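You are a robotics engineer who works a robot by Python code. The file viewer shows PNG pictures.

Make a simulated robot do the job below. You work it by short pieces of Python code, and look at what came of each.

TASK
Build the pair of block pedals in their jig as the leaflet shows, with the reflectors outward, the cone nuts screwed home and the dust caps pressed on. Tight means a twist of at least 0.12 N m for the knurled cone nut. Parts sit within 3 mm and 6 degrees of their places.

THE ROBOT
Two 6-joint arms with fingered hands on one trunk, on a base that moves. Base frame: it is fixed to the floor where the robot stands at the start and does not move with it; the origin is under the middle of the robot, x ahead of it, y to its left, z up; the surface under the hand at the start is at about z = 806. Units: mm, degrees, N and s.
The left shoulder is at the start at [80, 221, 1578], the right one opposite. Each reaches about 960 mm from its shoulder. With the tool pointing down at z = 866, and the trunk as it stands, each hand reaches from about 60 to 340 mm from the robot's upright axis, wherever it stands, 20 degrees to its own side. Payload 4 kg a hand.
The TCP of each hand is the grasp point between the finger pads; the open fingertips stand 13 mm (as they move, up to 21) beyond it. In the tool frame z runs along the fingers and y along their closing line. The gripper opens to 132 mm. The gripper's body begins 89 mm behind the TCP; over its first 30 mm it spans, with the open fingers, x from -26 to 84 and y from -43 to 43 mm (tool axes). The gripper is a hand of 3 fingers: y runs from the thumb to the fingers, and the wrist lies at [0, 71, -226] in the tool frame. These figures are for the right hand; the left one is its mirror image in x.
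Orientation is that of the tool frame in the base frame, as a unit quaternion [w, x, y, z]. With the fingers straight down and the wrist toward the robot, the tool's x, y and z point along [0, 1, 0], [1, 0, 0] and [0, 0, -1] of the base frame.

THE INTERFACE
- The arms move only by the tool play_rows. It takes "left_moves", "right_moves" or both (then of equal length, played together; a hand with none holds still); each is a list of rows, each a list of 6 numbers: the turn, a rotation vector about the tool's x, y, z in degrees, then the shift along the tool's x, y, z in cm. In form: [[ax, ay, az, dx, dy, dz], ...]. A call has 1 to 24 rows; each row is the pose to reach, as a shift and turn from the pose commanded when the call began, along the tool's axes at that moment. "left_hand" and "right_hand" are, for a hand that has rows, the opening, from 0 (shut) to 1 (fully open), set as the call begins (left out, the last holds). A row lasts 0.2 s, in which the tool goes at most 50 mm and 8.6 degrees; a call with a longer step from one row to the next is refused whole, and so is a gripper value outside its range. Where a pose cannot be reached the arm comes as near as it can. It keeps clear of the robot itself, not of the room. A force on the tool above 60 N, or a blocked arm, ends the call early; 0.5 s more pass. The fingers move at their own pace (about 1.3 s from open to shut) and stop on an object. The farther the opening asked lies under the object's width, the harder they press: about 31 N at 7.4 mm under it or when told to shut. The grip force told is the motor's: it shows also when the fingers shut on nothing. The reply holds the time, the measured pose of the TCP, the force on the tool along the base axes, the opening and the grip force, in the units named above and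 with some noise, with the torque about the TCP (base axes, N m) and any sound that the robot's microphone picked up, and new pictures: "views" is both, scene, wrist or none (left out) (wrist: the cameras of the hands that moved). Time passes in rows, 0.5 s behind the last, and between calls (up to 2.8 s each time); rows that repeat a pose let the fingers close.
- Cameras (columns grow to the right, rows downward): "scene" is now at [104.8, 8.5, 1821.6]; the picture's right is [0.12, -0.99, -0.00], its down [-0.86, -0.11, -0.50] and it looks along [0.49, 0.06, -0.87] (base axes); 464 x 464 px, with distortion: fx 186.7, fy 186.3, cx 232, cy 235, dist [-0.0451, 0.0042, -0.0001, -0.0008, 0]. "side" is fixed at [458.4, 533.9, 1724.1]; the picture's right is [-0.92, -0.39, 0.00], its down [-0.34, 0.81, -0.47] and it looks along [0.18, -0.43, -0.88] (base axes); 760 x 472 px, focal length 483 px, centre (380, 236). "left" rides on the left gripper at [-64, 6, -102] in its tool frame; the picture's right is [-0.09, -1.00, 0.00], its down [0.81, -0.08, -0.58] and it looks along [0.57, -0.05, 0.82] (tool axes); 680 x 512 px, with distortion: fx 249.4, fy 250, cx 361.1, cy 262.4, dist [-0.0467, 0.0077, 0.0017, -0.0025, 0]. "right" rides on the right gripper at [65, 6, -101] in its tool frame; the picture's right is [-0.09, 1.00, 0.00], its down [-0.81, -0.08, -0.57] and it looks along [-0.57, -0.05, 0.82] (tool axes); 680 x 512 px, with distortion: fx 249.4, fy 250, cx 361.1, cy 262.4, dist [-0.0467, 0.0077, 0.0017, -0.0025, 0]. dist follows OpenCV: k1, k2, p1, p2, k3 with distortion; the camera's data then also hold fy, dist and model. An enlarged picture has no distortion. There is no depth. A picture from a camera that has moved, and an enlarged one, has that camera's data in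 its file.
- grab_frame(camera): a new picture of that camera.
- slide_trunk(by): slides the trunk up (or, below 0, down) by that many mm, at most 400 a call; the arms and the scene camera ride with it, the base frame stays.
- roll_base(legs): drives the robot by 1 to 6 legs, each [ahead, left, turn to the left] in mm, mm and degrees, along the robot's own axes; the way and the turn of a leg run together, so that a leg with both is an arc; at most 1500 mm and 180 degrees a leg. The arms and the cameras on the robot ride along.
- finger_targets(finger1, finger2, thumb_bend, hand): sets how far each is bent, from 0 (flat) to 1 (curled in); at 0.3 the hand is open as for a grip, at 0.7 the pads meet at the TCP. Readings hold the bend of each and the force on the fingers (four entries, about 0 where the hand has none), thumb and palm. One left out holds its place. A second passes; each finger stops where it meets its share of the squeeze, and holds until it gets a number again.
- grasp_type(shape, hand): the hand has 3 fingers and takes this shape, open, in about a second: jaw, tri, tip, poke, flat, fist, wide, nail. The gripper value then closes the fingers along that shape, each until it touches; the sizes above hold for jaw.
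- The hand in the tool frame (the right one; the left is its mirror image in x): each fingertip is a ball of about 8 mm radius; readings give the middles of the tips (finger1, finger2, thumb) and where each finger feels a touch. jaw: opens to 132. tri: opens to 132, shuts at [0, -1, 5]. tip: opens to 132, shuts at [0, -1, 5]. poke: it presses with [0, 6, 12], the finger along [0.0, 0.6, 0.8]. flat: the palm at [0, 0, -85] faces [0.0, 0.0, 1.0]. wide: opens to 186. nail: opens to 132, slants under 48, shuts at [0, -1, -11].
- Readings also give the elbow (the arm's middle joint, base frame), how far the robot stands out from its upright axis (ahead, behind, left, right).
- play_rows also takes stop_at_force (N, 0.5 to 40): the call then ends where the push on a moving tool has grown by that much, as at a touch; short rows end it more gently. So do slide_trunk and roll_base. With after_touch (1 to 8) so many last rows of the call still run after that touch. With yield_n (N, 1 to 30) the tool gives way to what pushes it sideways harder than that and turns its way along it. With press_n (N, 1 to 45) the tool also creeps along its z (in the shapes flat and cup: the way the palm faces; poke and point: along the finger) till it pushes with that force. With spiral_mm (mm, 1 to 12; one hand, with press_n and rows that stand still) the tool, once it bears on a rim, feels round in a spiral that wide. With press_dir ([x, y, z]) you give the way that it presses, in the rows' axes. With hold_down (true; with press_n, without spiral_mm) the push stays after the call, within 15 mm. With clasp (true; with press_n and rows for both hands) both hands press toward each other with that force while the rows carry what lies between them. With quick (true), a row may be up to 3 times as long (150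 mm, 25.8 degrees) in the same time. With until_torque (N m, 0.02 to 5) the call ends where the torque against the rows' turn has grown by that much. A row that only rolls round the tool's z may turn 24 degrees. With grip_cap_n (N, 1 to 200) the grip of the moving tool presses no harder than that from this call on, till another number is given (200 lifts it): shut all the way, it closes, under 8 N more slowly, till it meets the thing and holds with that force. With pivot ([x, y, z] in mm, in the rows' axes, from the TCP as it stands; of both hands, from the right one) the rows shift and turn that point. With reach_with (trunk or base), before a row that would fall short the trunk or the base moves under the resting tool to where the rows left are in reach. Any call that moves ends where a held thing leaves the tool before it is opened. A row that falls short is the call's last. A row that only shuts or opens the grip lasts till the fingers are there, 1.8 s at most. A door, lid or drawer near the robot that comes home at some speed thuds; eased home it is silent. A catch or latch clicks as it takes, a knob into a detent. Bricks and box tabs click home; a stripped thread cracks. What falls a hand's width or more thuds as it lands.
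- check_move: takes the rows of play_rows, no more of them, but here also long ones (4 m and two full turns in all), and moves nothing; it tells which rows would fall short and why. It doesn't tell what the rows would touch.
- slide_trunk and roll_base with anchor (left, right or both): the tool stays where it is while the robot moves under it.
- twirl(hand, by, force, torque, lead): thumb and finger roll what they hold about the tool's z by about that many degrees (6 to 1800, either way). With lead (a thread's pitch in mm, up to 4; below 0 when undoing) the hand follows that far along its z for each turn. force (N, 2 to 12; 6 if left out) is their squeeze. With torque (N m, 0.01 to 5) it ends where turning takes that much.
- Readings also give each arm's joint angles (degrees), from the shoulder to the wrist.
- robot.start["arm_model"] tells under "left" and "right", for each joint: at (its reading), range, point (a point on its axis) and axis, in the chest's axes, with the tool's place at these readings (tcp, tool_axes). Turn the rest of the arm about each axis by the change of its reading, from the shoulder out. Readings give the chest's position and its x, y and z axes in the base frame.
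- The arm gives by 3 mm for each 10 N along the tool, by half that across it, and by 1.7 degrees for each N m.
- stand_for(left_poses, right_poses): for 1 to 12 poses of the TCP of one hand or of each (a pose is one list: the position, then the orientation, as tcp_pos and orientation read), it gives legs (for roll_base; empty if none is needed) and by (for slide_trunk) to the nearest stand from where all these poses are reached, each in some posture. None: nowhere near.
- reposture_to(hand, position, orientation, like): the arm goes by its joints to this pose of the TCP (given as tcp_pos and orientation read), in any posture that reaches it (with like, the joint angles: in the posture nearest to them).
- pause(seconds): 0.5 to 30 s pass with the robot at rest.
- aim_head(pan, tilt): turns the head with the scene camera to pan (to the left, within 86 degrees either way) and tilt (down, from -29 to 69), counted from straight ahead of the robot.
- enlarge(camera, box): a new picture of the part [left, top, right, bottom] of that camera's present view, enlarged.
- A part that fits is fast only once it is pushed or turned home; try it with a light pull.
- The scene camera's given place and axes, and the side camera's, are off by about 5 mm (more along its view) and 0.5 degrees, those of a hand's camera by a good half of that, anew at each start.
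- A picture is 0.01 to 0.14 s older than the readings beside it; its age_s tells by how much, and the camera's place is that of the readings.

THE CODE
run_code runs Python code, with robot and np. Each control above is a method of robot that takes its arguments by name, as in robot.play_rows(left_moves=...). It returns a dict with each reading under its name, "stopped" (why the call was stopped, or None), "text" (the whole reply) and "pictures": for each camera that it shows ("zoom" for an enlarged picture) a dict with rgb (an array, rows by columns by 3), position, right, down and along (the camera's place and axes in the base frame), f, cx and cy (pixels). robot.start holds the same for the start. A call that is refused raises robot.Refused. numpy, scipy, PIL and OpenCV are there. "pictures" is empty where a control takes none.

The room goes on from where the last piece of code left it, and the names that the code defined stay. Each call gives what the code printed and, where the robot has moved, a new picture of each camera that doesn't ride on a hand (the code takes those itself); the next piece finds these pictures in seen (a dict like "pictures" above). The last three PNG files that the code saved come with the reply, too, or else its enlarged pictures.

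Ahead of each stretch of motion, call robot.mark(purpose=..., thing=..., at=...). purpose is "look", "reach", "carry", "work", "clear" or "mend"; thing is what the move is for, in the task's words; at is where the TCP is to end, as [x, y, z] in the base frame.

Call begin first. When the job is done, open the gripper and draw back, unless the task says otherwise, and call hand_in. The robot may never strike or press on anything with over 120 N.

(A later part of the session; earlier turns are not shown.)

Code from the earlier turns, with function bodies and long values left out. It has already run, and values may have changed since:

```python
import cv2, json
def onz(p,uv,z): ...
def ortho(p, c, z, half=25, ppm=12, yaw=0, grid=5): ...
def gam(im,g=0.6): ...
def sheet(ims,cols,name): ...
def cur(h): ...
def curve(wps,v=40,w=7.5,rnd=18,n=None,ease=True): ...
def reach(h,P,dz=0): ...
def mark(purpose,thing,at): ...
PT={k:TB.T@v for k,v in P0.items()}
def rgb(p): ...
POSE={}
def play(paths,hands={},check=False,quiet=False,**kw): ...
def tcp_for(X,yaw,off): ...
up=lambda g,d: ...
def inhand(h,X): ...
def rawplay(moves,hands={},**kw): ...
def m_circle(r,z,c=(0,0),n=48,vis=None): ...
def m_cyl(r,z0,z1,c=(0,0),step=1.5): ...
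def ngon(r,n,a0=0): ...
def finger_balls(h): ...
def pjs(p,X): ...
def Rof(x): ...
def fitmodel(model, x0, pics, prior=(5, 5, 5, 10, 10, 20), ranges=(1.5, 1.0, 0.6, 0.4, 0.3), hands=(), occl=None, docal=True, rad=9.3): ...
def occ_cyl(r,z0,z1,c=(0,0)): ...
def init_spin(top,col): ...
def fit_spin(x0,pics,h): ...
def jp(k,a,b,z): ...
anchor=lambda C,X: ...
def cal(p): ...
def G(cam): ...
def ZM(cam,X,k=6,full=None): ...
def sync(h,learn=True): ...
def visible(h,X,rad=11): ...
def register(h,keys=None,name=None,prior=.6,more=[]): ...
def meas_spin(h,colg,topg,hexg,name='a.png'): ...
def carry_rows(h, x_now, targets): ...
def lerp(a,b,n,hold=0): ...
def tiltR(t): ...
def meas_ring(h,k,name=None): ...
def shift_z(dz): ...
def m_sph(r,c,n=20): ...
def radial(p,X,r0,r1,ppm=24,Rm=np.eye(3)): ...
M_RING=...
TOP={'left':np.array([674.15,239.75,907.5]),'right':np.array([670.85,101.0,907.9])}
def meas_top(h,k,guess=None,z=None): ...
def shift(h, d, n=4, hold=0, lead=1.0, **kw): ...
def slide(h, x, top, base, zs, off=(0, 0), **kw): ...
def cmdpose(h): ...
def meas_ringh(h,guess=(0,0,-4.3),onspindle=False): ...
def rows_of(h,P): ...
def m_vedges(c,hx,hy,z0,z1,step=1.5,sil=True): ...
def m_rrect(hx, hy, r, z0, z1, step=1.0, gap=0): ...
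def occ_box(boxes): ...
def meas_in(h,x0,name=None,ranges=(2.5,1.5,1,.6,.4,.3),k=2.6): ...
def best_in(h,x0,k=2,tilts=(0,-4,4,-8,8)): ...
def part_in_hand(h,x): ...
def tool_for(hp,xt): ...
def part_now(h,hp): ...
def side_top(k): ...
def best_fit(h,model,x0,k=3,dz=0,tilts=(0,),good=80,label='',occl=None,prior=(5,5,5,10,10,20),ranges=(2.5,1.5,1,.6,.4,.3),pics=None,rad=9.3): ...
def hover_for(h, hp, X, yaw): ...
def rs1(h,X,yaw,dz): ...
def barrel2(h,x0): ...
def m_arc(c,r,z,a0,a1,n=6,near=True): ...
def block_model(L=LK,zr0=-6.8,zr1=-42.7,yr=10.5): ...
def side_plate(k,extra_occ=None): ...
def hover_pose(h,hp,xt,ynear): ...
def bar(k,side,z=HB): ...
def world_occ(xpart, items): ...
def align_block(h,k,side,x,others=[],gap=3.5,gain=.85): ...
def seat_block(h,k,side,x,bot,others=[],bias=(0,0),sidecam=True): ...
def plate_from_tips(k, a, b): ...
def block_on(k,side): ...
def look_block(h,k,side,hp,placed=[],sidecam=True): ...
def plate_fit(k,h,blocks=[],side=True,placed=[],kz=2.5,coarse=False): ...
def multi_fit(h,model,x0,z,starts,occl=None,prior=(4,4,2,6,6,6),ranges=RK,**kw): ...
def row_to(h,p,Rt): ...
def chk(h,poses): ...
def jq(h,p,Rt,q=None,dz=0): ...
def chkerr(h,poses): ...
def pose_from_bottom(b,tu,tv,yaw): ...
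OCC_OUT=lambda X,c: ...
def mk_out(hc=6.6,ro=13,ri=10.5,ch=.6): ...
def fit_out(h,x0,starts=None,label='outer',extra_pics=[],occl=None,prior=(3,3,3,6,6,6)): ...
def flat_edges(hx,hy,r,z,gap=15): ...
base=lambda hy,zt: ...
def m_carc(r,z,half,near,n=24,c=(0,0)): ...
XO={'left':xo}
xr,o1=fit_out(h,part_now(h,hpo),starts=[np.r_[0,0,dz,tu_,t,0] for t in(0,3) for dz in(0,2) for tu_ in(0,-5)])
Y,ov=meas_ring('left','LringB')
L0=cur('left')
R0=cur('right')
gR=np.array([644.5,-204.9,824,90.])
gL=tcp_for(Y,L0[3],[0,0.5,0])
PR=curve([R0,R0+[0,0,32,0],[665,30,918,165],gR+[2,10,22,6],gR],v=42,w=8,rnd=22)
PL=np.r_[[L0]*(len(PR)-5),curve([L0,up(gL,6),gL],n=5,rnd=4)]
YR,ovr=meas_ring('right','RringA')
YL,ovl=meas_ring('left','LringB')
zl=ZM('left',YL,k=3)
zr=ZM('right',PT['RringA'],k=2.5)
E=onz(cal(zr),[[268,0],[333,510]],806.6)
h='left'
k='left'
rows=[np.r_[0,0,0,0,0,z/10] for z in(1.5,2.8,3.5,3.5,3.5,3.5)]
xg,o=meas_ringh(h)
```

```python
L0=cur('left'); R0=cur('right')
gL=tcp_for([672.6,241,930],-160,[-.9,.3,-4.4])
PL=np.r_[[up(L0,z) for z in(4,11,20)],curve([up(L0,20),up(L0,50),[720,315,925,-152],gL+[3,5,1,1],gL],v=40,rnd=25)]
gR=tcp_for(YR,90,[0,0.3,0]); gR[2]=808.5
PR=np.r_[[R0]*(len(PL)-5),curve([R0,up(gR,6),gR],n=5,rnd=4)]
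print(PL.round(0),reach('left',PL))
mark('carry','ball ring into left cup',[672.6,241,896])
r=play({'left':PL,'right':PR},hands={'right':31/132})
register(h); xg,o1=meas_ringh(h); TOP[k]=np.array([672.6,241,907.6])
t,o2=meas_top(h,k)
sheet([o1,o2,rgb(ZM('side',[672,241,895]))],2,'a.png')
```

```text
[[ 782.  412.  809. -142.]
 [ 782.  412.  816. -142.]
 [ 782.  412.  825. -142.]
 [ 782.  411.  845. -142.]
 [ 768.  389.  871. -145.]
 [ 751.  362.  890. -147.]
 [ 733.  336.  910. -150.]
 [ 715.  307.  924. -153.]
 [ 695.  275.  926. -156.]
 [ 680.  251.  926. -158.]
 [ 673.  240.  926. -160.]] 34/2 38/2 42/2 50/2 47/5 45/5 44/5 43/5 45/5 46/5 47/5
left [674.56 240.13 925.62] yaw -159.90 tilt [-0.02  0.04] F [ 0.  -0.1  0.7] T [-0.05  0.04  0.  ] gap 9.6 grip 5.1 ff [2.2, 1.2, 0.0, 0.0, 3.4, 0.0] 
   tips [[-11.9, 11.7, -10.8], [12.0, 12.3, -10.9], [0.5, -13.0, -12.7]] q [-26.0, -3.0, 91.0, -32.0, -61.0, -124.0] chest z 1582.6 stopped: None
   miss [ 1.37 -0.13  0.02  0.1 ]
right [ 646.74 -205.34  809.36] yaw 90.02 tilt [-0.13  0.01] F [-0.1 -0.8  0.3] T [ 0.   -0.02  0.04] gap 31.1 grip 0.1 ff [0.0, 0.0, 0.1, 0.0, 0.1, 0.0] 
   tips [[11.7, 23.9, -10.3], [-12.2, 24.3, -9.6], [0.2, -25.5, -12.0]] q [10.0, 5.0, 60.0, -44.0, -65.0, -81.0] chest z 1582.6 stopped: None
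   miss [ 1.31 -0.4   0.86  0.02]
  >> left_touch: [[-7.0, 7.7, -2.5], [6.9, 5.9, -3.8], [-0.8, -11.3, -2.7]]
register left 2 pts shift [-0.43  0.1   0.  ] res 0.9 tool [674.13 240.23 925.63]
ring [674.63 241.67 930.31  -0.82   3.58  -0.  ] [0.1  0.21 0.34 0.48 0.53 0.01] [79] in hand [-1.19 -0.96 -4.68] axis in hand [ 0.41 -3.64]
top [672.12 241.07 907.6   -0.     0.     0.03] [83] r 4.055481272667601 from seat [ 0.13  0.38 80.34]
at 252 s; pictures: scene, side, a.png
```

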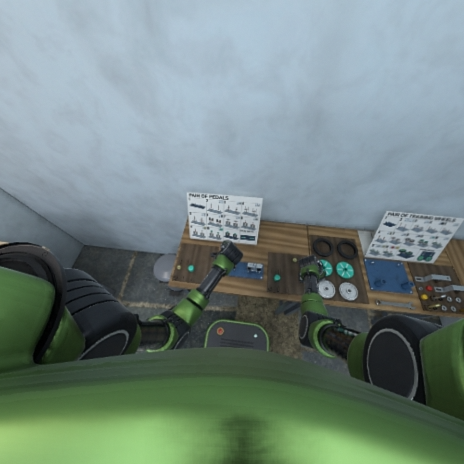

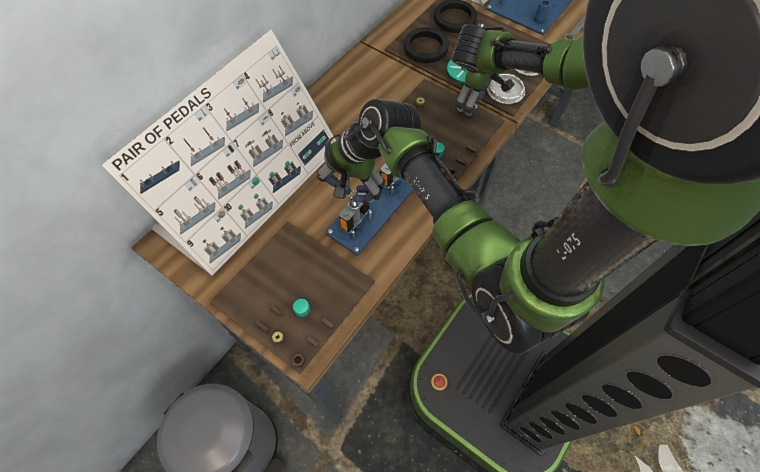

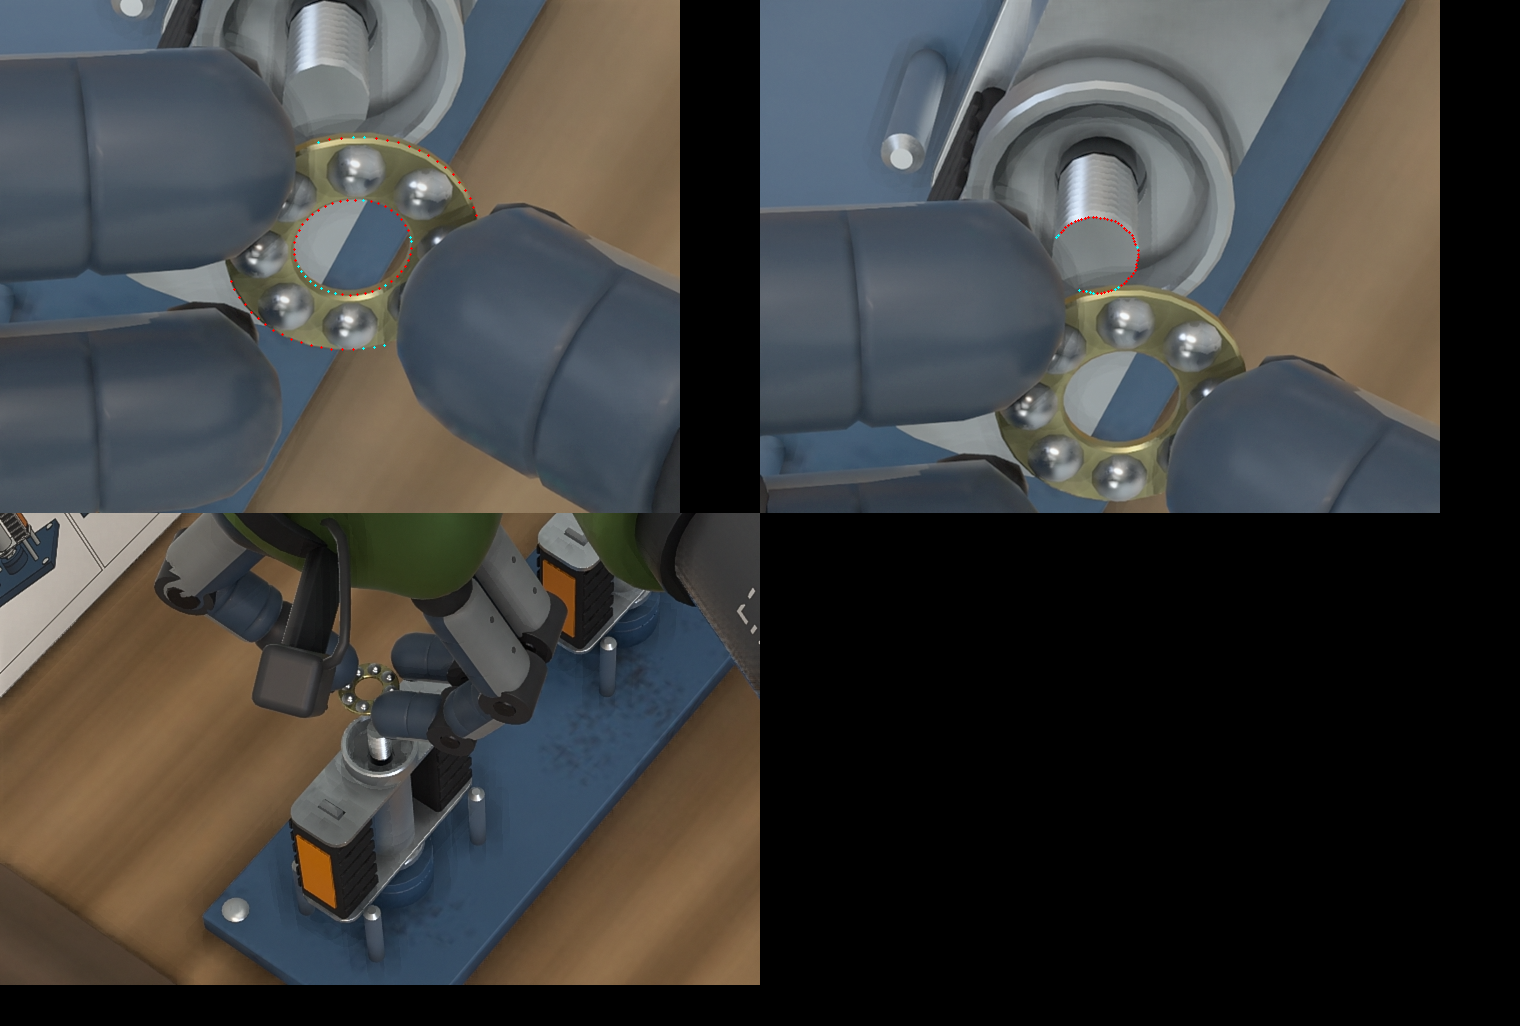

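```python
TOP[k]=t
def fit_cup(h,k,guess):
    z=ZM(h,np.array(guess)+[0,0,5],k=4)
    Mc=[m_carc(11.35,7,60,True),m_circle(12.55,7,n=64),m_cyl(13,2,6.4,step=.6)]+flat_edges(12,38,5,0)
    f=fitmodel(Mc,np.r_[guess,0,0,XO[k][5]],[z],hands=[h],ranges=(1.5,1,.6,.4,.3),prior=(3,3,.1,1,1,3)); print('cup',f['x'],f['inl']); return f['x'],f['ov'][0]
xc,oc_=fit_cup(h,k,[672.6,241,890.6])
d=np.r_[t[:2]-xg[:2],913.6-xg[2]]
r=shift(h,d,n=4,hold=1,lead=.7); register(h)
xg,o1=meas_ringh(h,guess=(-1,-.5,-4.5)); print('ring - top',xg[:3]-t)
xc,o2=fit_cup(h,k,xc[:3])
sheet([oc_,o1,o2,rgb(ZM('side',[672,241,895]))],2,'a.png')
```

```text
cup [672.58 240.74 890.65   0.53   0.14 180.63] [55]
left [670.71 239.91 909.04] yaw -159.86 tilt [-0.04 -0.2 ] F [-0.  -0.7 -0.2] T [-0.03  0.    0.  ] gap 9.6 grip 5.0 ff [2.3, 1.1, 0.0, 0.0, 3.4, 0.1] 
   tips [[-11.9, 11.7, -10.8], [12.0, 12.3, -10.9], [0.5, -13.0, -12.7]] q [-26.0, -4.0, 88.0, -33.0, -59.0, -122.0] chest z 1582.6 stopped: None
  >> left_touch: [[-7.2, 7.2, -3.3], [7.0, 5.2, -3.0], [-1.7, -11.4, -3.1]]
register left 1 pts shift [-0.79 -0.43  0.02] res 0.2 tool [669.92 239.49 909.07]
ring [670.41 240.98 913.78  -0.96   3.63  -0.  ] [0.1  0.21 0.35 0.49 0.52 0.01] [72] in hand [-1.22 -0.97 -4.71] axis in hand [ 0.53 -3.63]
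ring - top [-1.71 -0.08  6.18]
cup [672.62 240.71 890.66   1.18   0.07 180.76] [64]
at 254 s; pictures: scene, side, a.png
```

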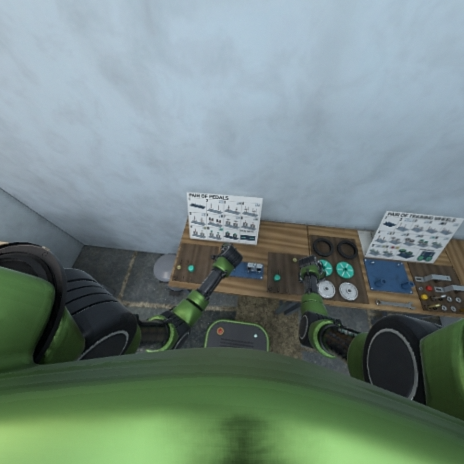

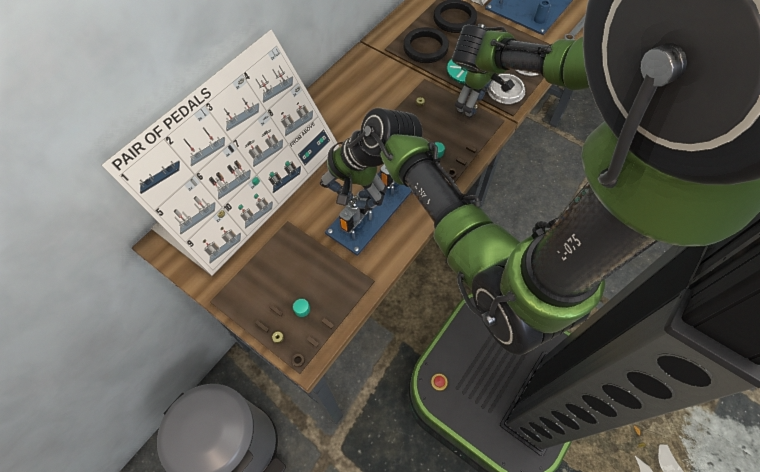

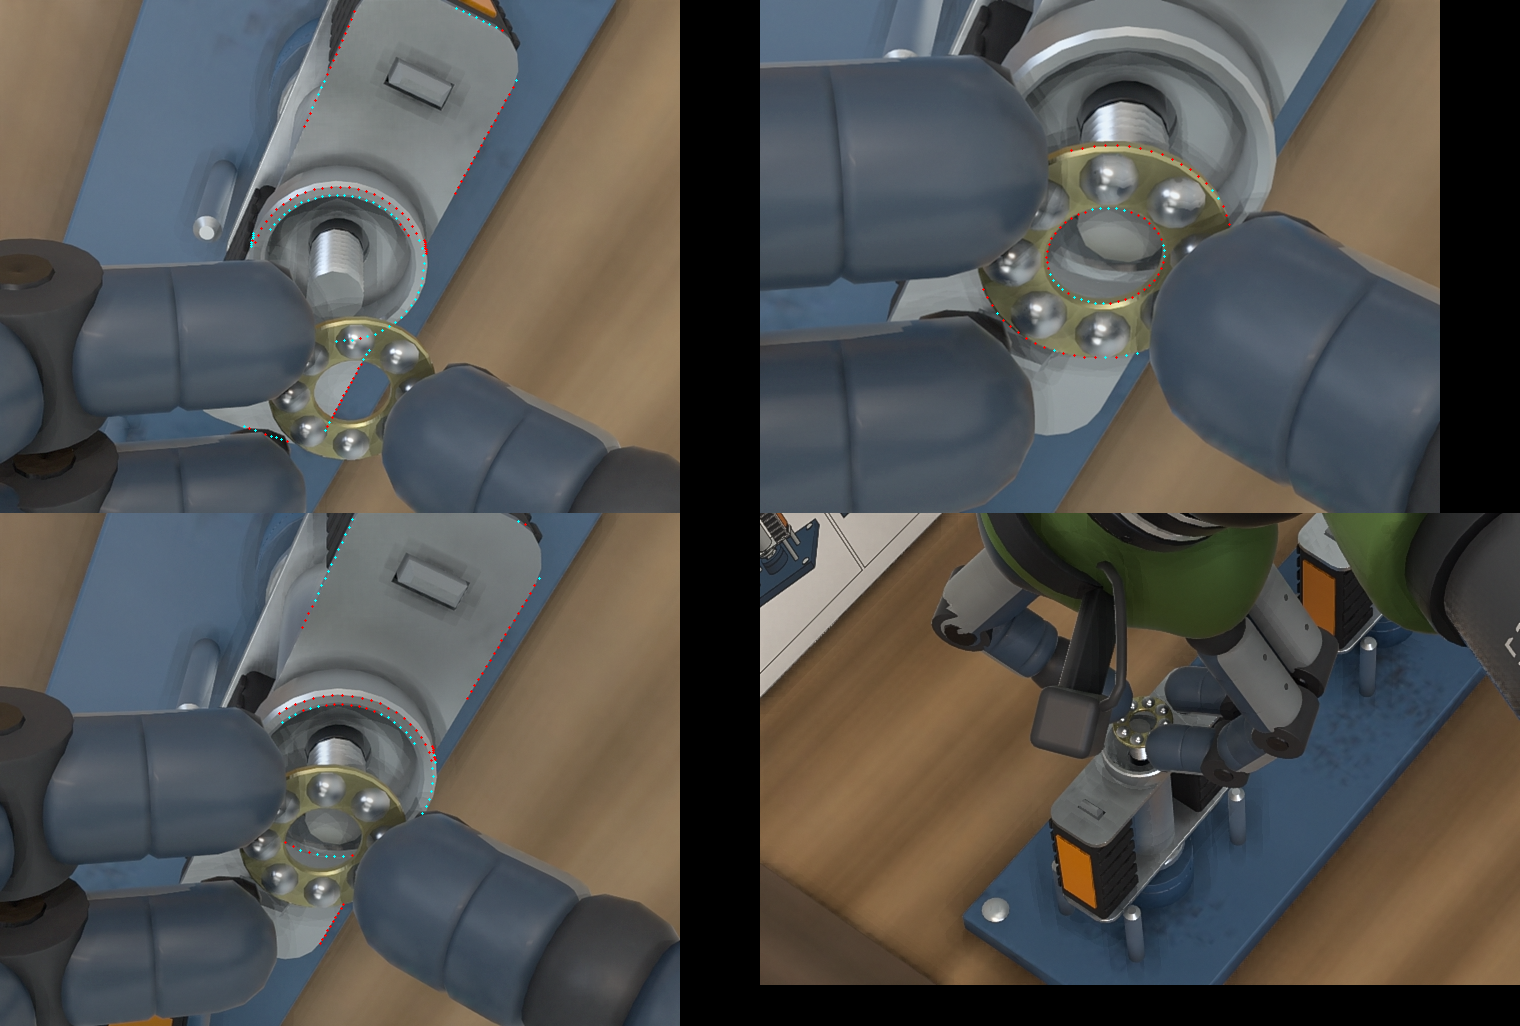

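```python
print(cmdpose(h)[0]-POSE[h][0])
Rm=POSE[h][1]
pts=[(t[0]-.6,t[1],913.3),(t[0],t[1],912.4),(t[0],t[1],911),(t[0],t[1],909.3),(t[0],t[1],907.3),(672.3,240.95,905),(672.45,240.85,903),(672.5,240.8,901.5),(672.5,240.8,900.5),(672.5,240.8,899.8)]
r=rawplay({h:[np.r_[0,0,0,Rm.T@(np.array(q)-xg[:3])/10] for q in pts]},stop_at_force=2); register(h)
xg,o1=meas_ringh(h,guess=(-1,-.8,-4.7))
sheet([o1,rgb(ZM('side',[672,241,895]))],2,'a.png')
```

```text
[0.59 0.28 0.13]
left [672.79 239.6  895.42] yaw -159.82 tilt [ 0.03 -0.13] F [ 0.7  0.3 -0.1] T [ 0.   -0.01  0.01] gap 9.6 grip 4.7 ff [2.2, 1.2, 0.0, 0.0, 3.6, 0.0] 
   tips [[-11.9, 11.7, -10.8], [12.0, 12.3, -10.9], [0.5, -13.0, -12.7]] q [-26.0, -3.0, 85.0, -34.0, -57.0, -121.0] chest z 1582.6 stopped: None
  >> left_touch: [[-7.0, 6.9, -3.4], [7.1, 6.0, -3.0], [-0.5, -11.3, -3.1]]
register left 2 pts shift [-1.07 -0.42 -0.29] res 1.1 tool [671.73 239.18 895.13]
ring [672.14 240.58 899.6   -0.81   6.58   0.  ] [0.11 0.23 0.38 0.51 0.58 0.01] [63] in hand [-1.16 -0.87 -4.47] axis in hand [ 1.64 -6.42]
at 256 s; pictures: scene, side, a.png
```

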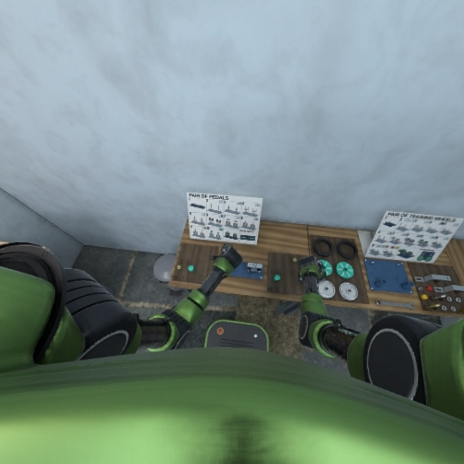

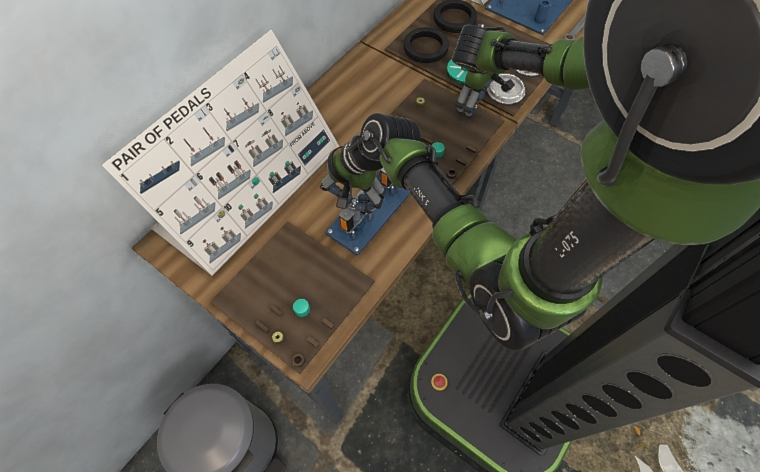

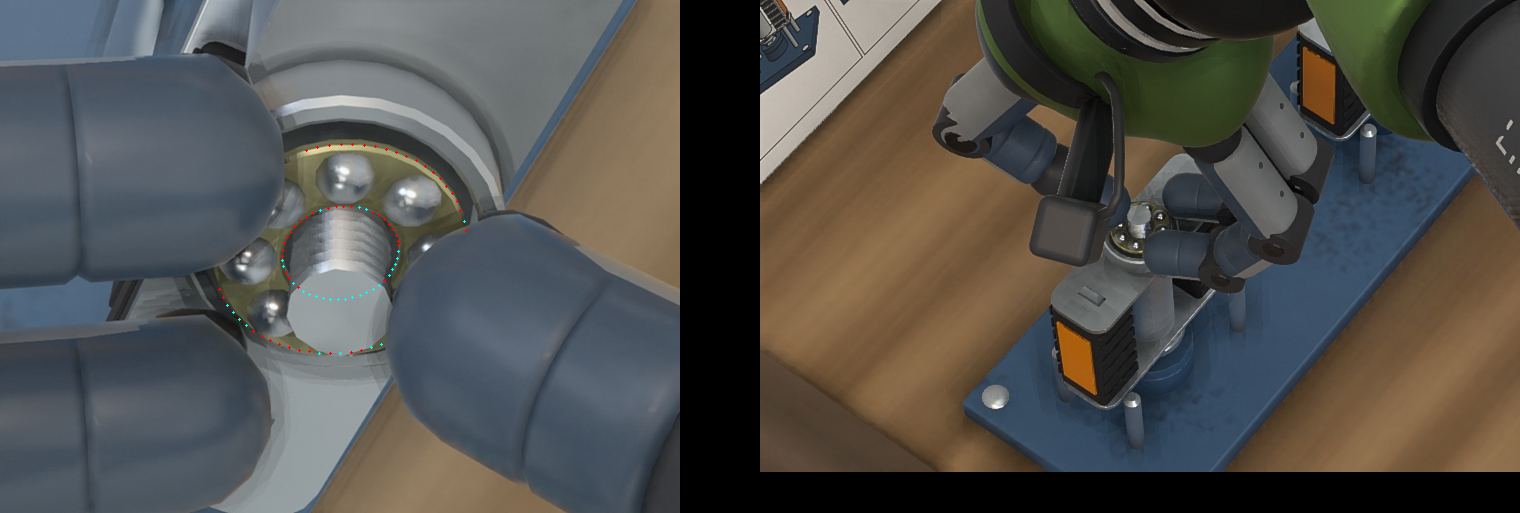

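```python
mark('clear','ball ring in left cup',cur(h))
r=rawplay({h:[np.zeros(6)]},hands={h:30/132}); register(h)
def fit_ring_in(h,k,c):
    z=ZM(h,np.r_[c[:2],897]); res=[]
    for zz_ in(893.6,896,898.5):
        f=fitmodel(M_RING,[c[0],c[1],zz_,0,0,0],[z],hands=[h],ranges=(1.2,.7,.5,.3,.2),prior=(1,1,2,6,6,.01),rad=8.8,occl=occ_cyl(4.2,-5,14)); res.append(f); print(f['x'],f['inl'])
    return max(res,key=lambda f:f['inl'][0])['ov'][0]
sheet([fit_ring_in(h,k,xc),rgb(ZM('side',[672,241,895]))],2,'a.png')
```

```text
left [672.78 239.39 895.42] yaw -159.83 tilt [ 0.03 -0.13] F [ 0.5  0.  -0.5] T [ 0.04 -0.03  0.  ] gap 28.7 grip 0.0 ff [0.0, 0.0, 0.1, 0.0, 0.0, 0.0] 
   tips [[-11.7, 22.7, -9.7], [12.4, 22.3, -11.3], [0.7, -23.7, -11.2]] q [-26.0, -3.0, 85.0, -34.0, -57.0, -121.0] chest z 1582.6 stopped: None
  >> left_mean force: [0.11, -0.19, 0.24]
  >> right_mean force: [-0.32, -0.07, 0.18]
register left 3 pts shift [-0.99 -0.7  -0.4 ] res 3.1 tool [671.79 238.69 895.02]
[672.57 239.96 893.03   7.7    4.76  -0.  ] [53]
[672.1  241.78 896.44   8.99   1.81   0.  ] [46]
[672.22 242.16 899.78  -3.93   2.47   0.  ] [47]
at 258 s; pictures: scene, side, a.png
```

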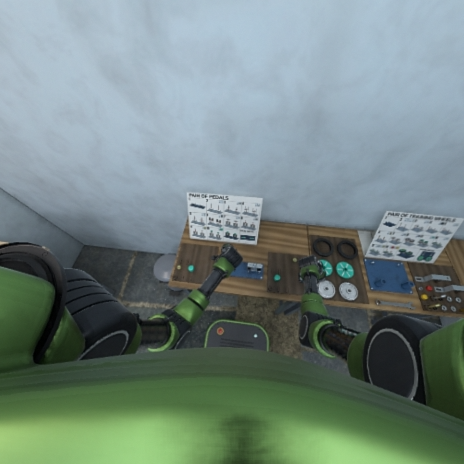

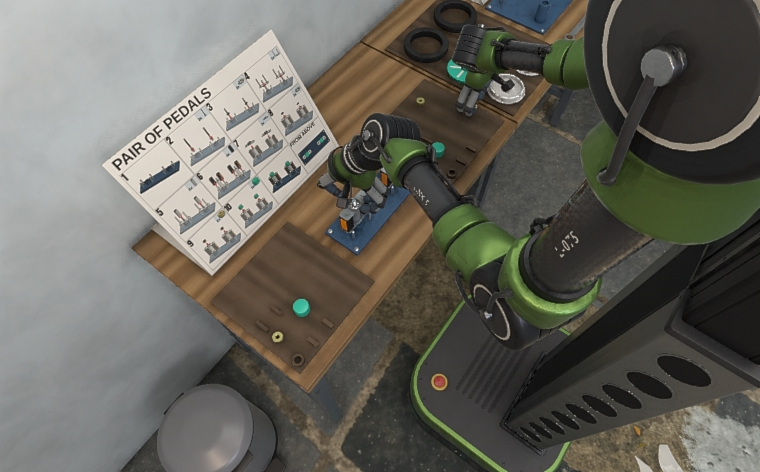

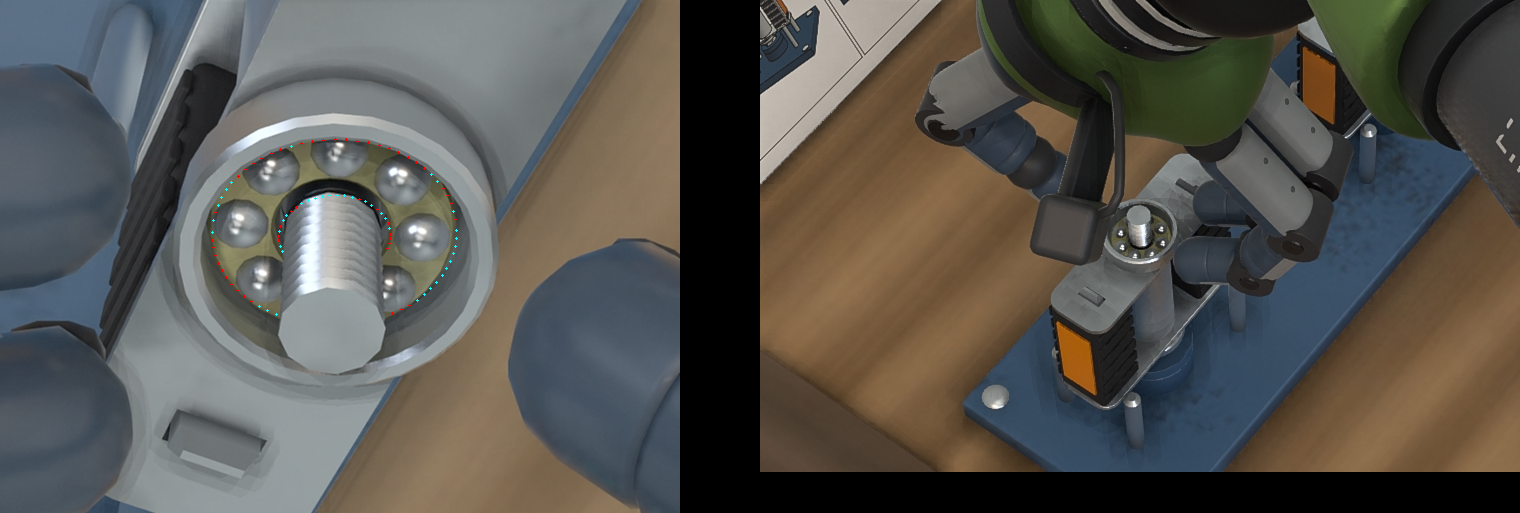

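```python
zthread=ZM('left',[672.3,241,901]); 
h='right'; k='right'; sync(h,learn=False); YR,ovr=meas_ring(h,'RringA'); e=inhand(h,YR)-[.5,.2,0]
mark('reach','ball ring for right pedal',[645.4,-204.9,804])
rows=[np.r_[0,0,0,e[0]/10*min(1,(i+1)/2),e[1]/10*min(1,(i+1)/2),z/10] for i,z in enumerate((1.5,3,4.3,4.3,4.3,4.3))]
r=rawplay({h:rows},press_n=2.5)
YR,ovr=meas_ring(h,'RringA')
sheet([rgb(ZM(h,YR,k=3)),rgb(zthread)],2,'a.png')
```

```text
RringA [0.59 0.02 0.  ] in hand [0.72 0.92 0.13]
right [ 646.65 -204.46  803.64] yaw 90.01 tilt [-0.08  0.12] F [-1.7  1.1  3. ] T [ 0.06 -0.01  0.01] gap 31.2 grip 0.0 ff [1.6, 1.3, 0.0, 0.0, 0.0, 0.1] 
   tips [[11.4, 23.7, -11.2], [-11.7, 23.9, -11.2], [0.2, -25.5, -12.0]] q [10.0, 6.0, 58.0, -45.0, -64.0, -80.0] chest z 1583.2 stopped: None
  >> left_mean force: [-0.05, 0.19, 0.44]
  >> right_mean force: [-0.34, 1.33, 3.77]
  >> right_touch: [[10.8, 19.0, -3.3], [-12.1, 18.9, -3.3], -]
RringA [1.9  0.12 0.  ] in hand [ 0.27 -0.31 -4.95]
at 259 s; pictures: scene, side, a.png
```

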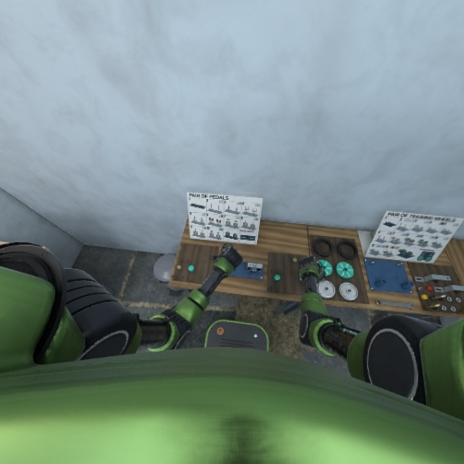

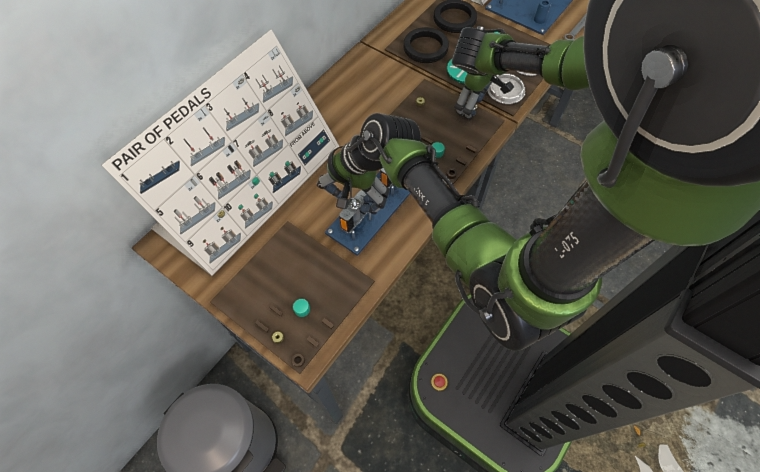

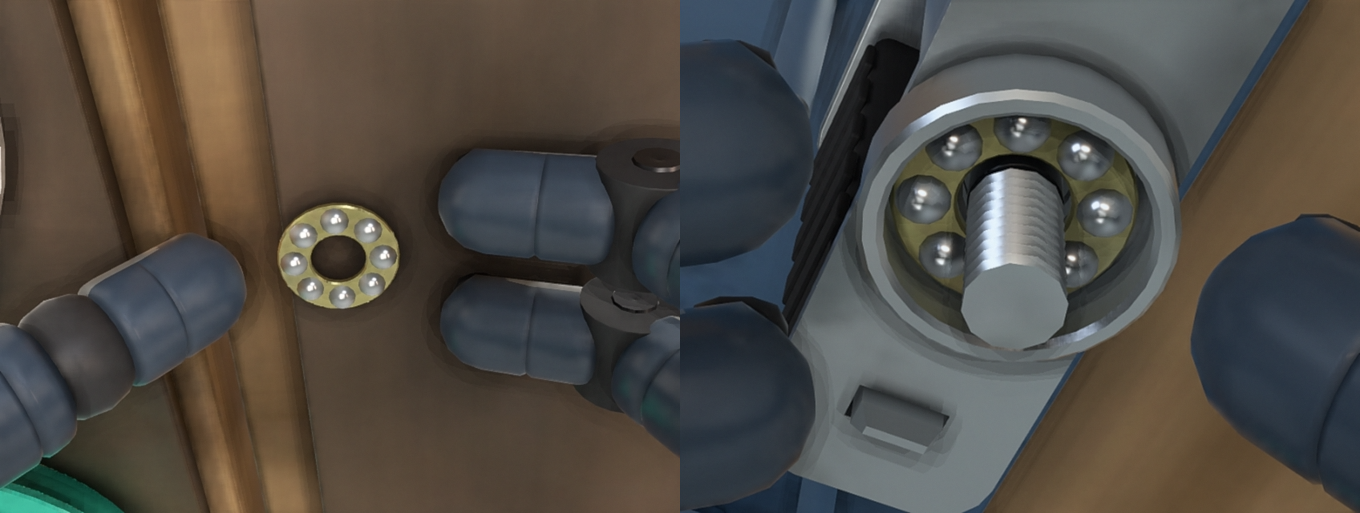

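```python
r=rawplay({h:[np.zeros(6)]*3},hands={h:0},press_n=2.5,grip_cap_n=5)
xg,o=meas_ringh(h); sheet([o],1,'a.png')
```

```text
right [ 645.5  -205.68  802.25] yaw 89.93 tilt [0.02 0.  ] F [-0.3 -1.3  1. ] T [ 0.01 -0.02  0.01] gap 12.5 grip 4.8 ff [2.6, 2.6, 0.1, 0.0, 4.3, 0.0] 
   tips [[11.8, 14.0, -10.9], [-11.8, 14.4, -10.5], [-0.4, -14.7, -11.8]] q [10.0, 6.0, 58.0, -45.0, -64.0, -80.0] chest z 1583.2 stopped: None
  >> left_mean force: [-0.01, -0.12, 0.03]
  >> right_mean force: [0.17, -0.38, 0.7]
  >> right_touch: [[8.1, 10.3, -3.9], [-7.4, 10.3, -5.2], [0.1, -8.4, -7.7]]
ring [ 645.44 -203.53  807.83    0.41   -1.13    0.  ] [0.31 0.03 0.5  0.6  0.62 0.01] [75] in hand [ 0.06  2.15 -5.59] axis in hand [ 1.12 -0.41]
at 261 s; pictures: scene, side, a.png
```

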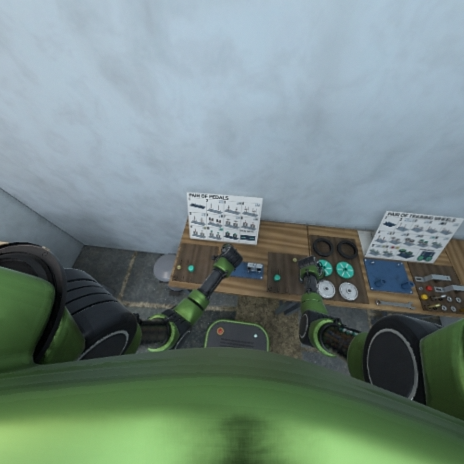

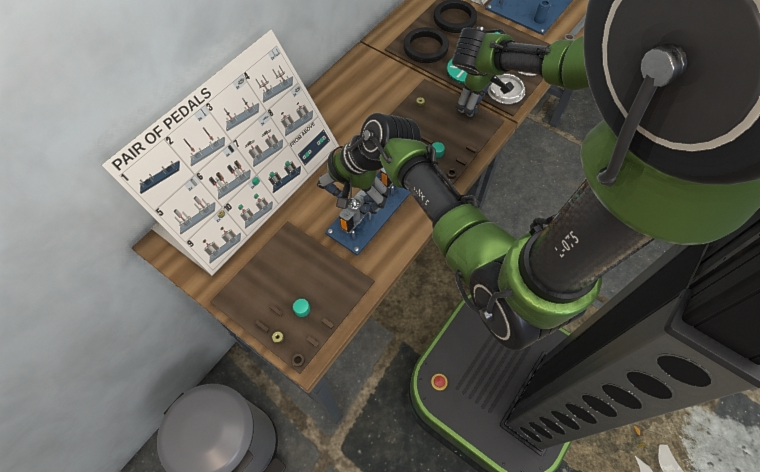

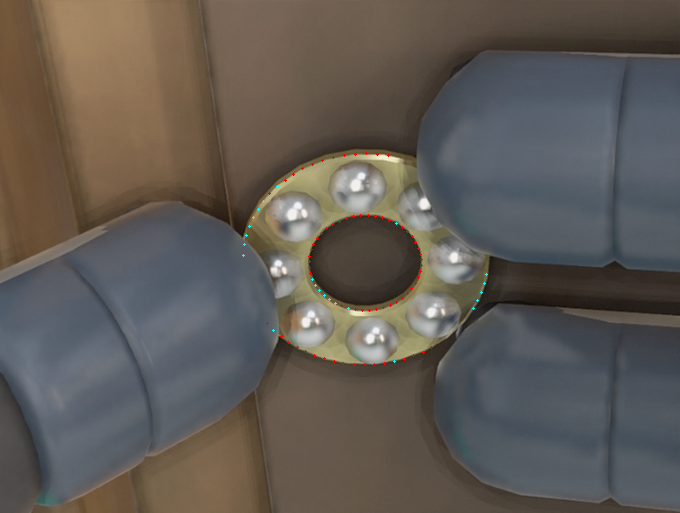

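```python
L0=cur('left'); R0=cur('right')
gR=tcp_for([671.2,101,930],118,[.6,.8,-4.4]); gL=np.array([640.7,528.9,852,-115.])
PR=np.r_[[R0+[0,dv,z,0] for dv,z in((0,4),(1,11),(4,19),(12,28))],curve([R0+[0,12,28,0],[650,-120,870,97],[665,30,926,112],gR+[-1,-5,1,-1],gR],v=40,rnd=25)]
PL=curve([L0,up(L0,28),[665,310,922,-152],gL+[2,-15,14,-3],gL],n=len(PR)-1,rnd=22)
print(len(PR),reach('right',PR)); print(reach('left',PL))
mark('carry','ball ring into right cup',[671.2,101,896])
r=play({'left':PL,'right':PR}); MISS={hh:cur(hh)[:3]-P[-1][:3] for hh,P in(('left',PL),('right',PR))}
register(h); xg,o1=meas_ringh(h,guess=(.6,.8,-4.4)); TOP[k]=np.array([671.2,101,907.6])
t,o2=meas_top(h,k); xc,o3=fit_cup(h,k,[671.4,101.1,890.6])
sheet([o1,o2,o3,rgb(ZM('left',PT['Lnut'],k=4))],2,'a.png')
```

```text
14 50/4 49/4 48/4 46/4 43/4 40/4 36/4 33/4 31/4 28/4 26/4 25/4 24/4 25/4
49/5 47/5 47/5 47/5 48/5 49/5 51/5 52/5 53/5 54/5 56/5 58/5 59/5
left [638.07 529.24 851.54] yaw -114.88 tilt [-0.16  0.14] F [0.1 0.3 0.5] T [0.01 0.01 0.01] gap 29.3 grip 0.1 ff [0.0, 0.0, 0.0, 0.1, 0.0, 0.1] 
   tips [[-11.7, 22.7, -9.7], [11.9, 22.2, -11.1], [0.7, -23.7, -11.2]] q [16.0, -4.0, 78.0, -38.0, -52.0, -113.0] chest z 1584.1 stopped: None
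   miss [-2.63  0.34 -0.46  0.12]
right [670.69 102.69 925.45] yaw 118.02 tilt [-0.1   0.04] F [0.1 0.6 0.1] T [ 0.01 -0.02  0.  ] gap 7.6 grip 5.3 ff [2.5, 2.3, 0.0, 0.0, 4.6, 0.0] 
   tips [[12.0, 12.1, -11.0], [-12.4, 11.8, -11.2], [0.3, -11.7, -11.8]] q [-34.0, 7.0, 79.0, -40.0, -90.0, -83.0] chest z 1584.1 stopped: None
   miss [-1.41  2.12 -0.15  0.02]
  >> right_touch: [[6.4, 6.9, -2.9], [-6.6, 6.5, -3.1], [-0.2, -10.5, -1.7]]
register right 3 pts shift [-0.36 -0.05  0.47] res 1.4 tool [670.33 102.65 925.92]
ring [669.42 102.16 929.51   4.89   3.44  -0.  ] [0.24 0.11 0.43 0.77 0.57 0.01] [66] in hand [ 1.03  0.   -3.59] axis in hand [-0.67 -5.84]
top [670.41 100.78 907.6   -0.     0.    -1.15] [63] r 3.9591027879166774 from seat [-0.66  0.04 80.35]
cup [671.29 101.16 890.62  -0.26  -0.16 177.94] [69]
at 264 s; pictures: scene, side, a.png
```

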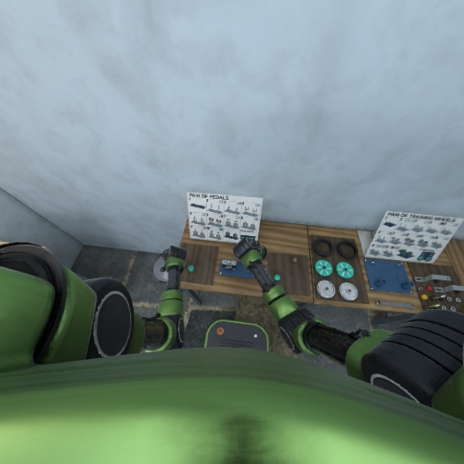

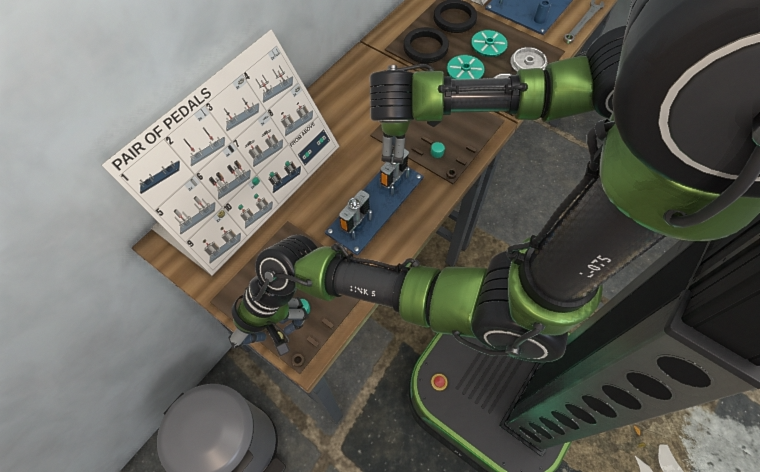

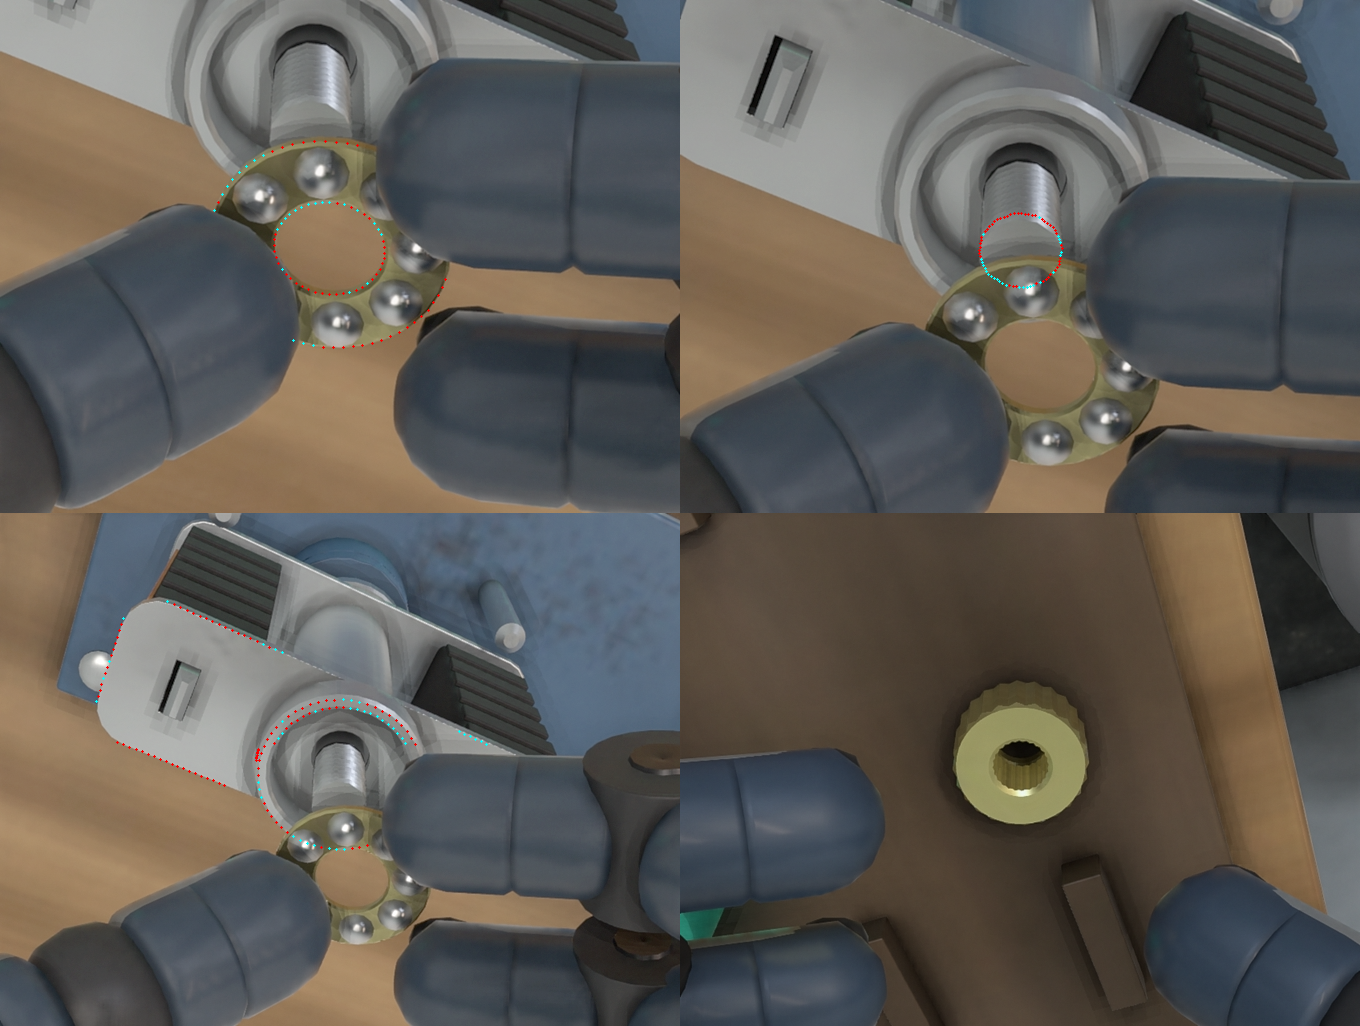

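```python
z=ZM(h,TOP[k]); im=ortho(cal(z),[671,101],907.6,half=9,ppm=36,yaw=0,grid=1).astype(float)
im0=ortho(cal(z),[671,101],907.6,half=9,ppm=36,yaw=0,grid=0).astype(float); im0=np.clip((im0-90)*2.8,0,255).astype(np.uint8).copy(); c=len(im0)/2
for cc,col in(((670.41,100.78),(255,0,0)),((671.0,100.85),(0,255,0))):
    for a in np.radians(np.arange(0,360,8)): cv2.circle(im0,(int(c-(cc[1]-101+4*np.cos(a))*36),int(c-(cc[0]-671+4*np.sin(a))*36)),1,col,-1)
sheet([im0,rgb(ZM('side',[671,101,900]))],2,'a.png'); print(cmdpose(h)[0]-POSE[h][0],MISS)
```

```text
[ 1.86 -2.57 -0.92] {'left': array([-2.63,  0.34, -0.46]), 'right': array([-1.41,  2.12, -0.15])}
at 264 s; pictures: scene, side, a.png
```

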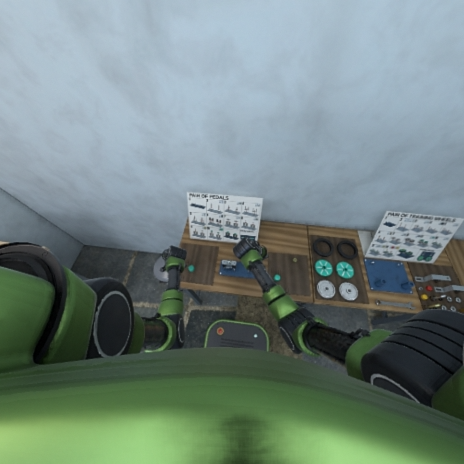

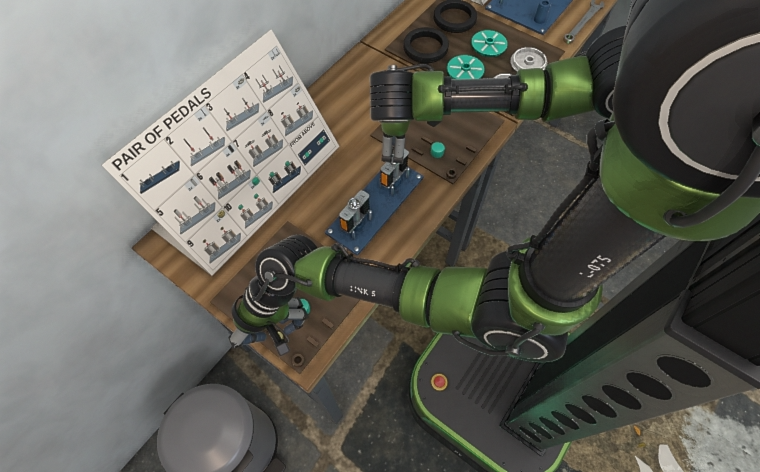

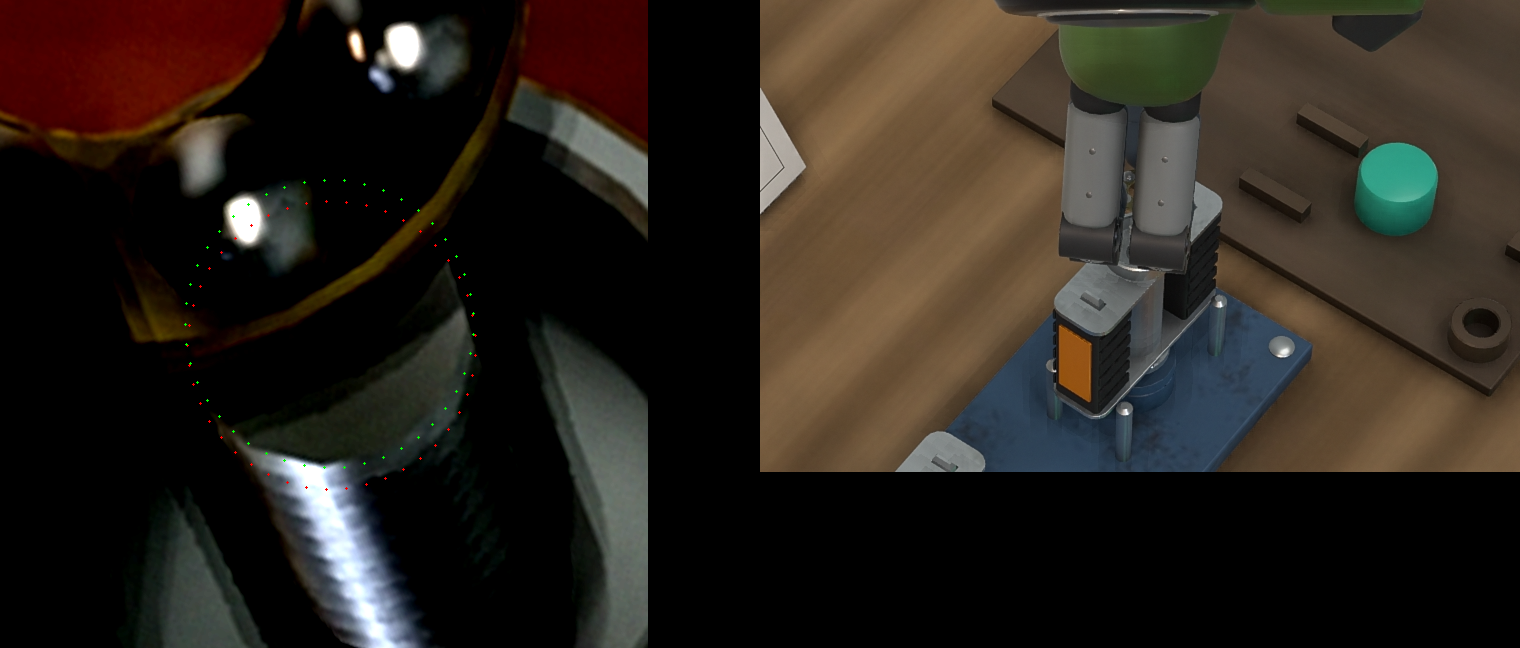

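```python
t=np.array([671.1,100.9,907.6]); TOP[k]=t
d=np.r_[t[:2]-xg[:2]+.7*MISS[h][:2],914-xg[2]]; print(d)
r=shift(h,d,n=4,hold=1,lead=.7); register(h)
xg,o1=meas_ringh(h,guess=(1,0,-3.7)); print('ring - top',xg[:3]-t)
xc2,o2=fit_cup(h,k,xc[:3]); print(cmdpose(h)[0]-POSE[h][0])
sheet([o1,o2],2,'a.png')
```

```text
[  0.69   0.22 -15.51]
right [672.1  102.92 909.8 ] yaw 118.07 tilt [-0.2   0.09] F [-0.9  0.4 -0.2] T [ 0.   -0.01  0.  ] gap 7.6 grip 5.0 ff [2.5, 2.2, 0.1, 0.1, 4.5, 0.0] 
   tips [[12.0, 12.1, -11.0], [-12.4, 11.8, -11.2], [0.3, -11.7, -11.8]] q [-34.0, 8.0, 76.0, -40.0, -88.0, -82.0] chest z 1584.1 stopped: None
  >> right_touch: [[8.0, 6.9, -3.1], [-6.5, 6.9, -3.5], [0.2, -10.5, -1.5]]
register right 3 pts shift [-0.02 -0.38  1.04] res 0.6 tool [672.08 102.54 910.84]
ring [671.16 102.07 914.42   4.73   3.12  -0.  ] [0.25 0.12 0.45 0.67 0.54 0.01] [79] in hand [ 1.04  0.03 -3.58] axis in hand [-0.4  -5.46]
ring - top [0.06 1.17 6.82]
cup [671.3  101.27 890.63  -0.58   0.11 178.1 ] [63]
[ 0.61 -1.65 -0.85]
at 265 s; pictures: scene, side, a.png
```

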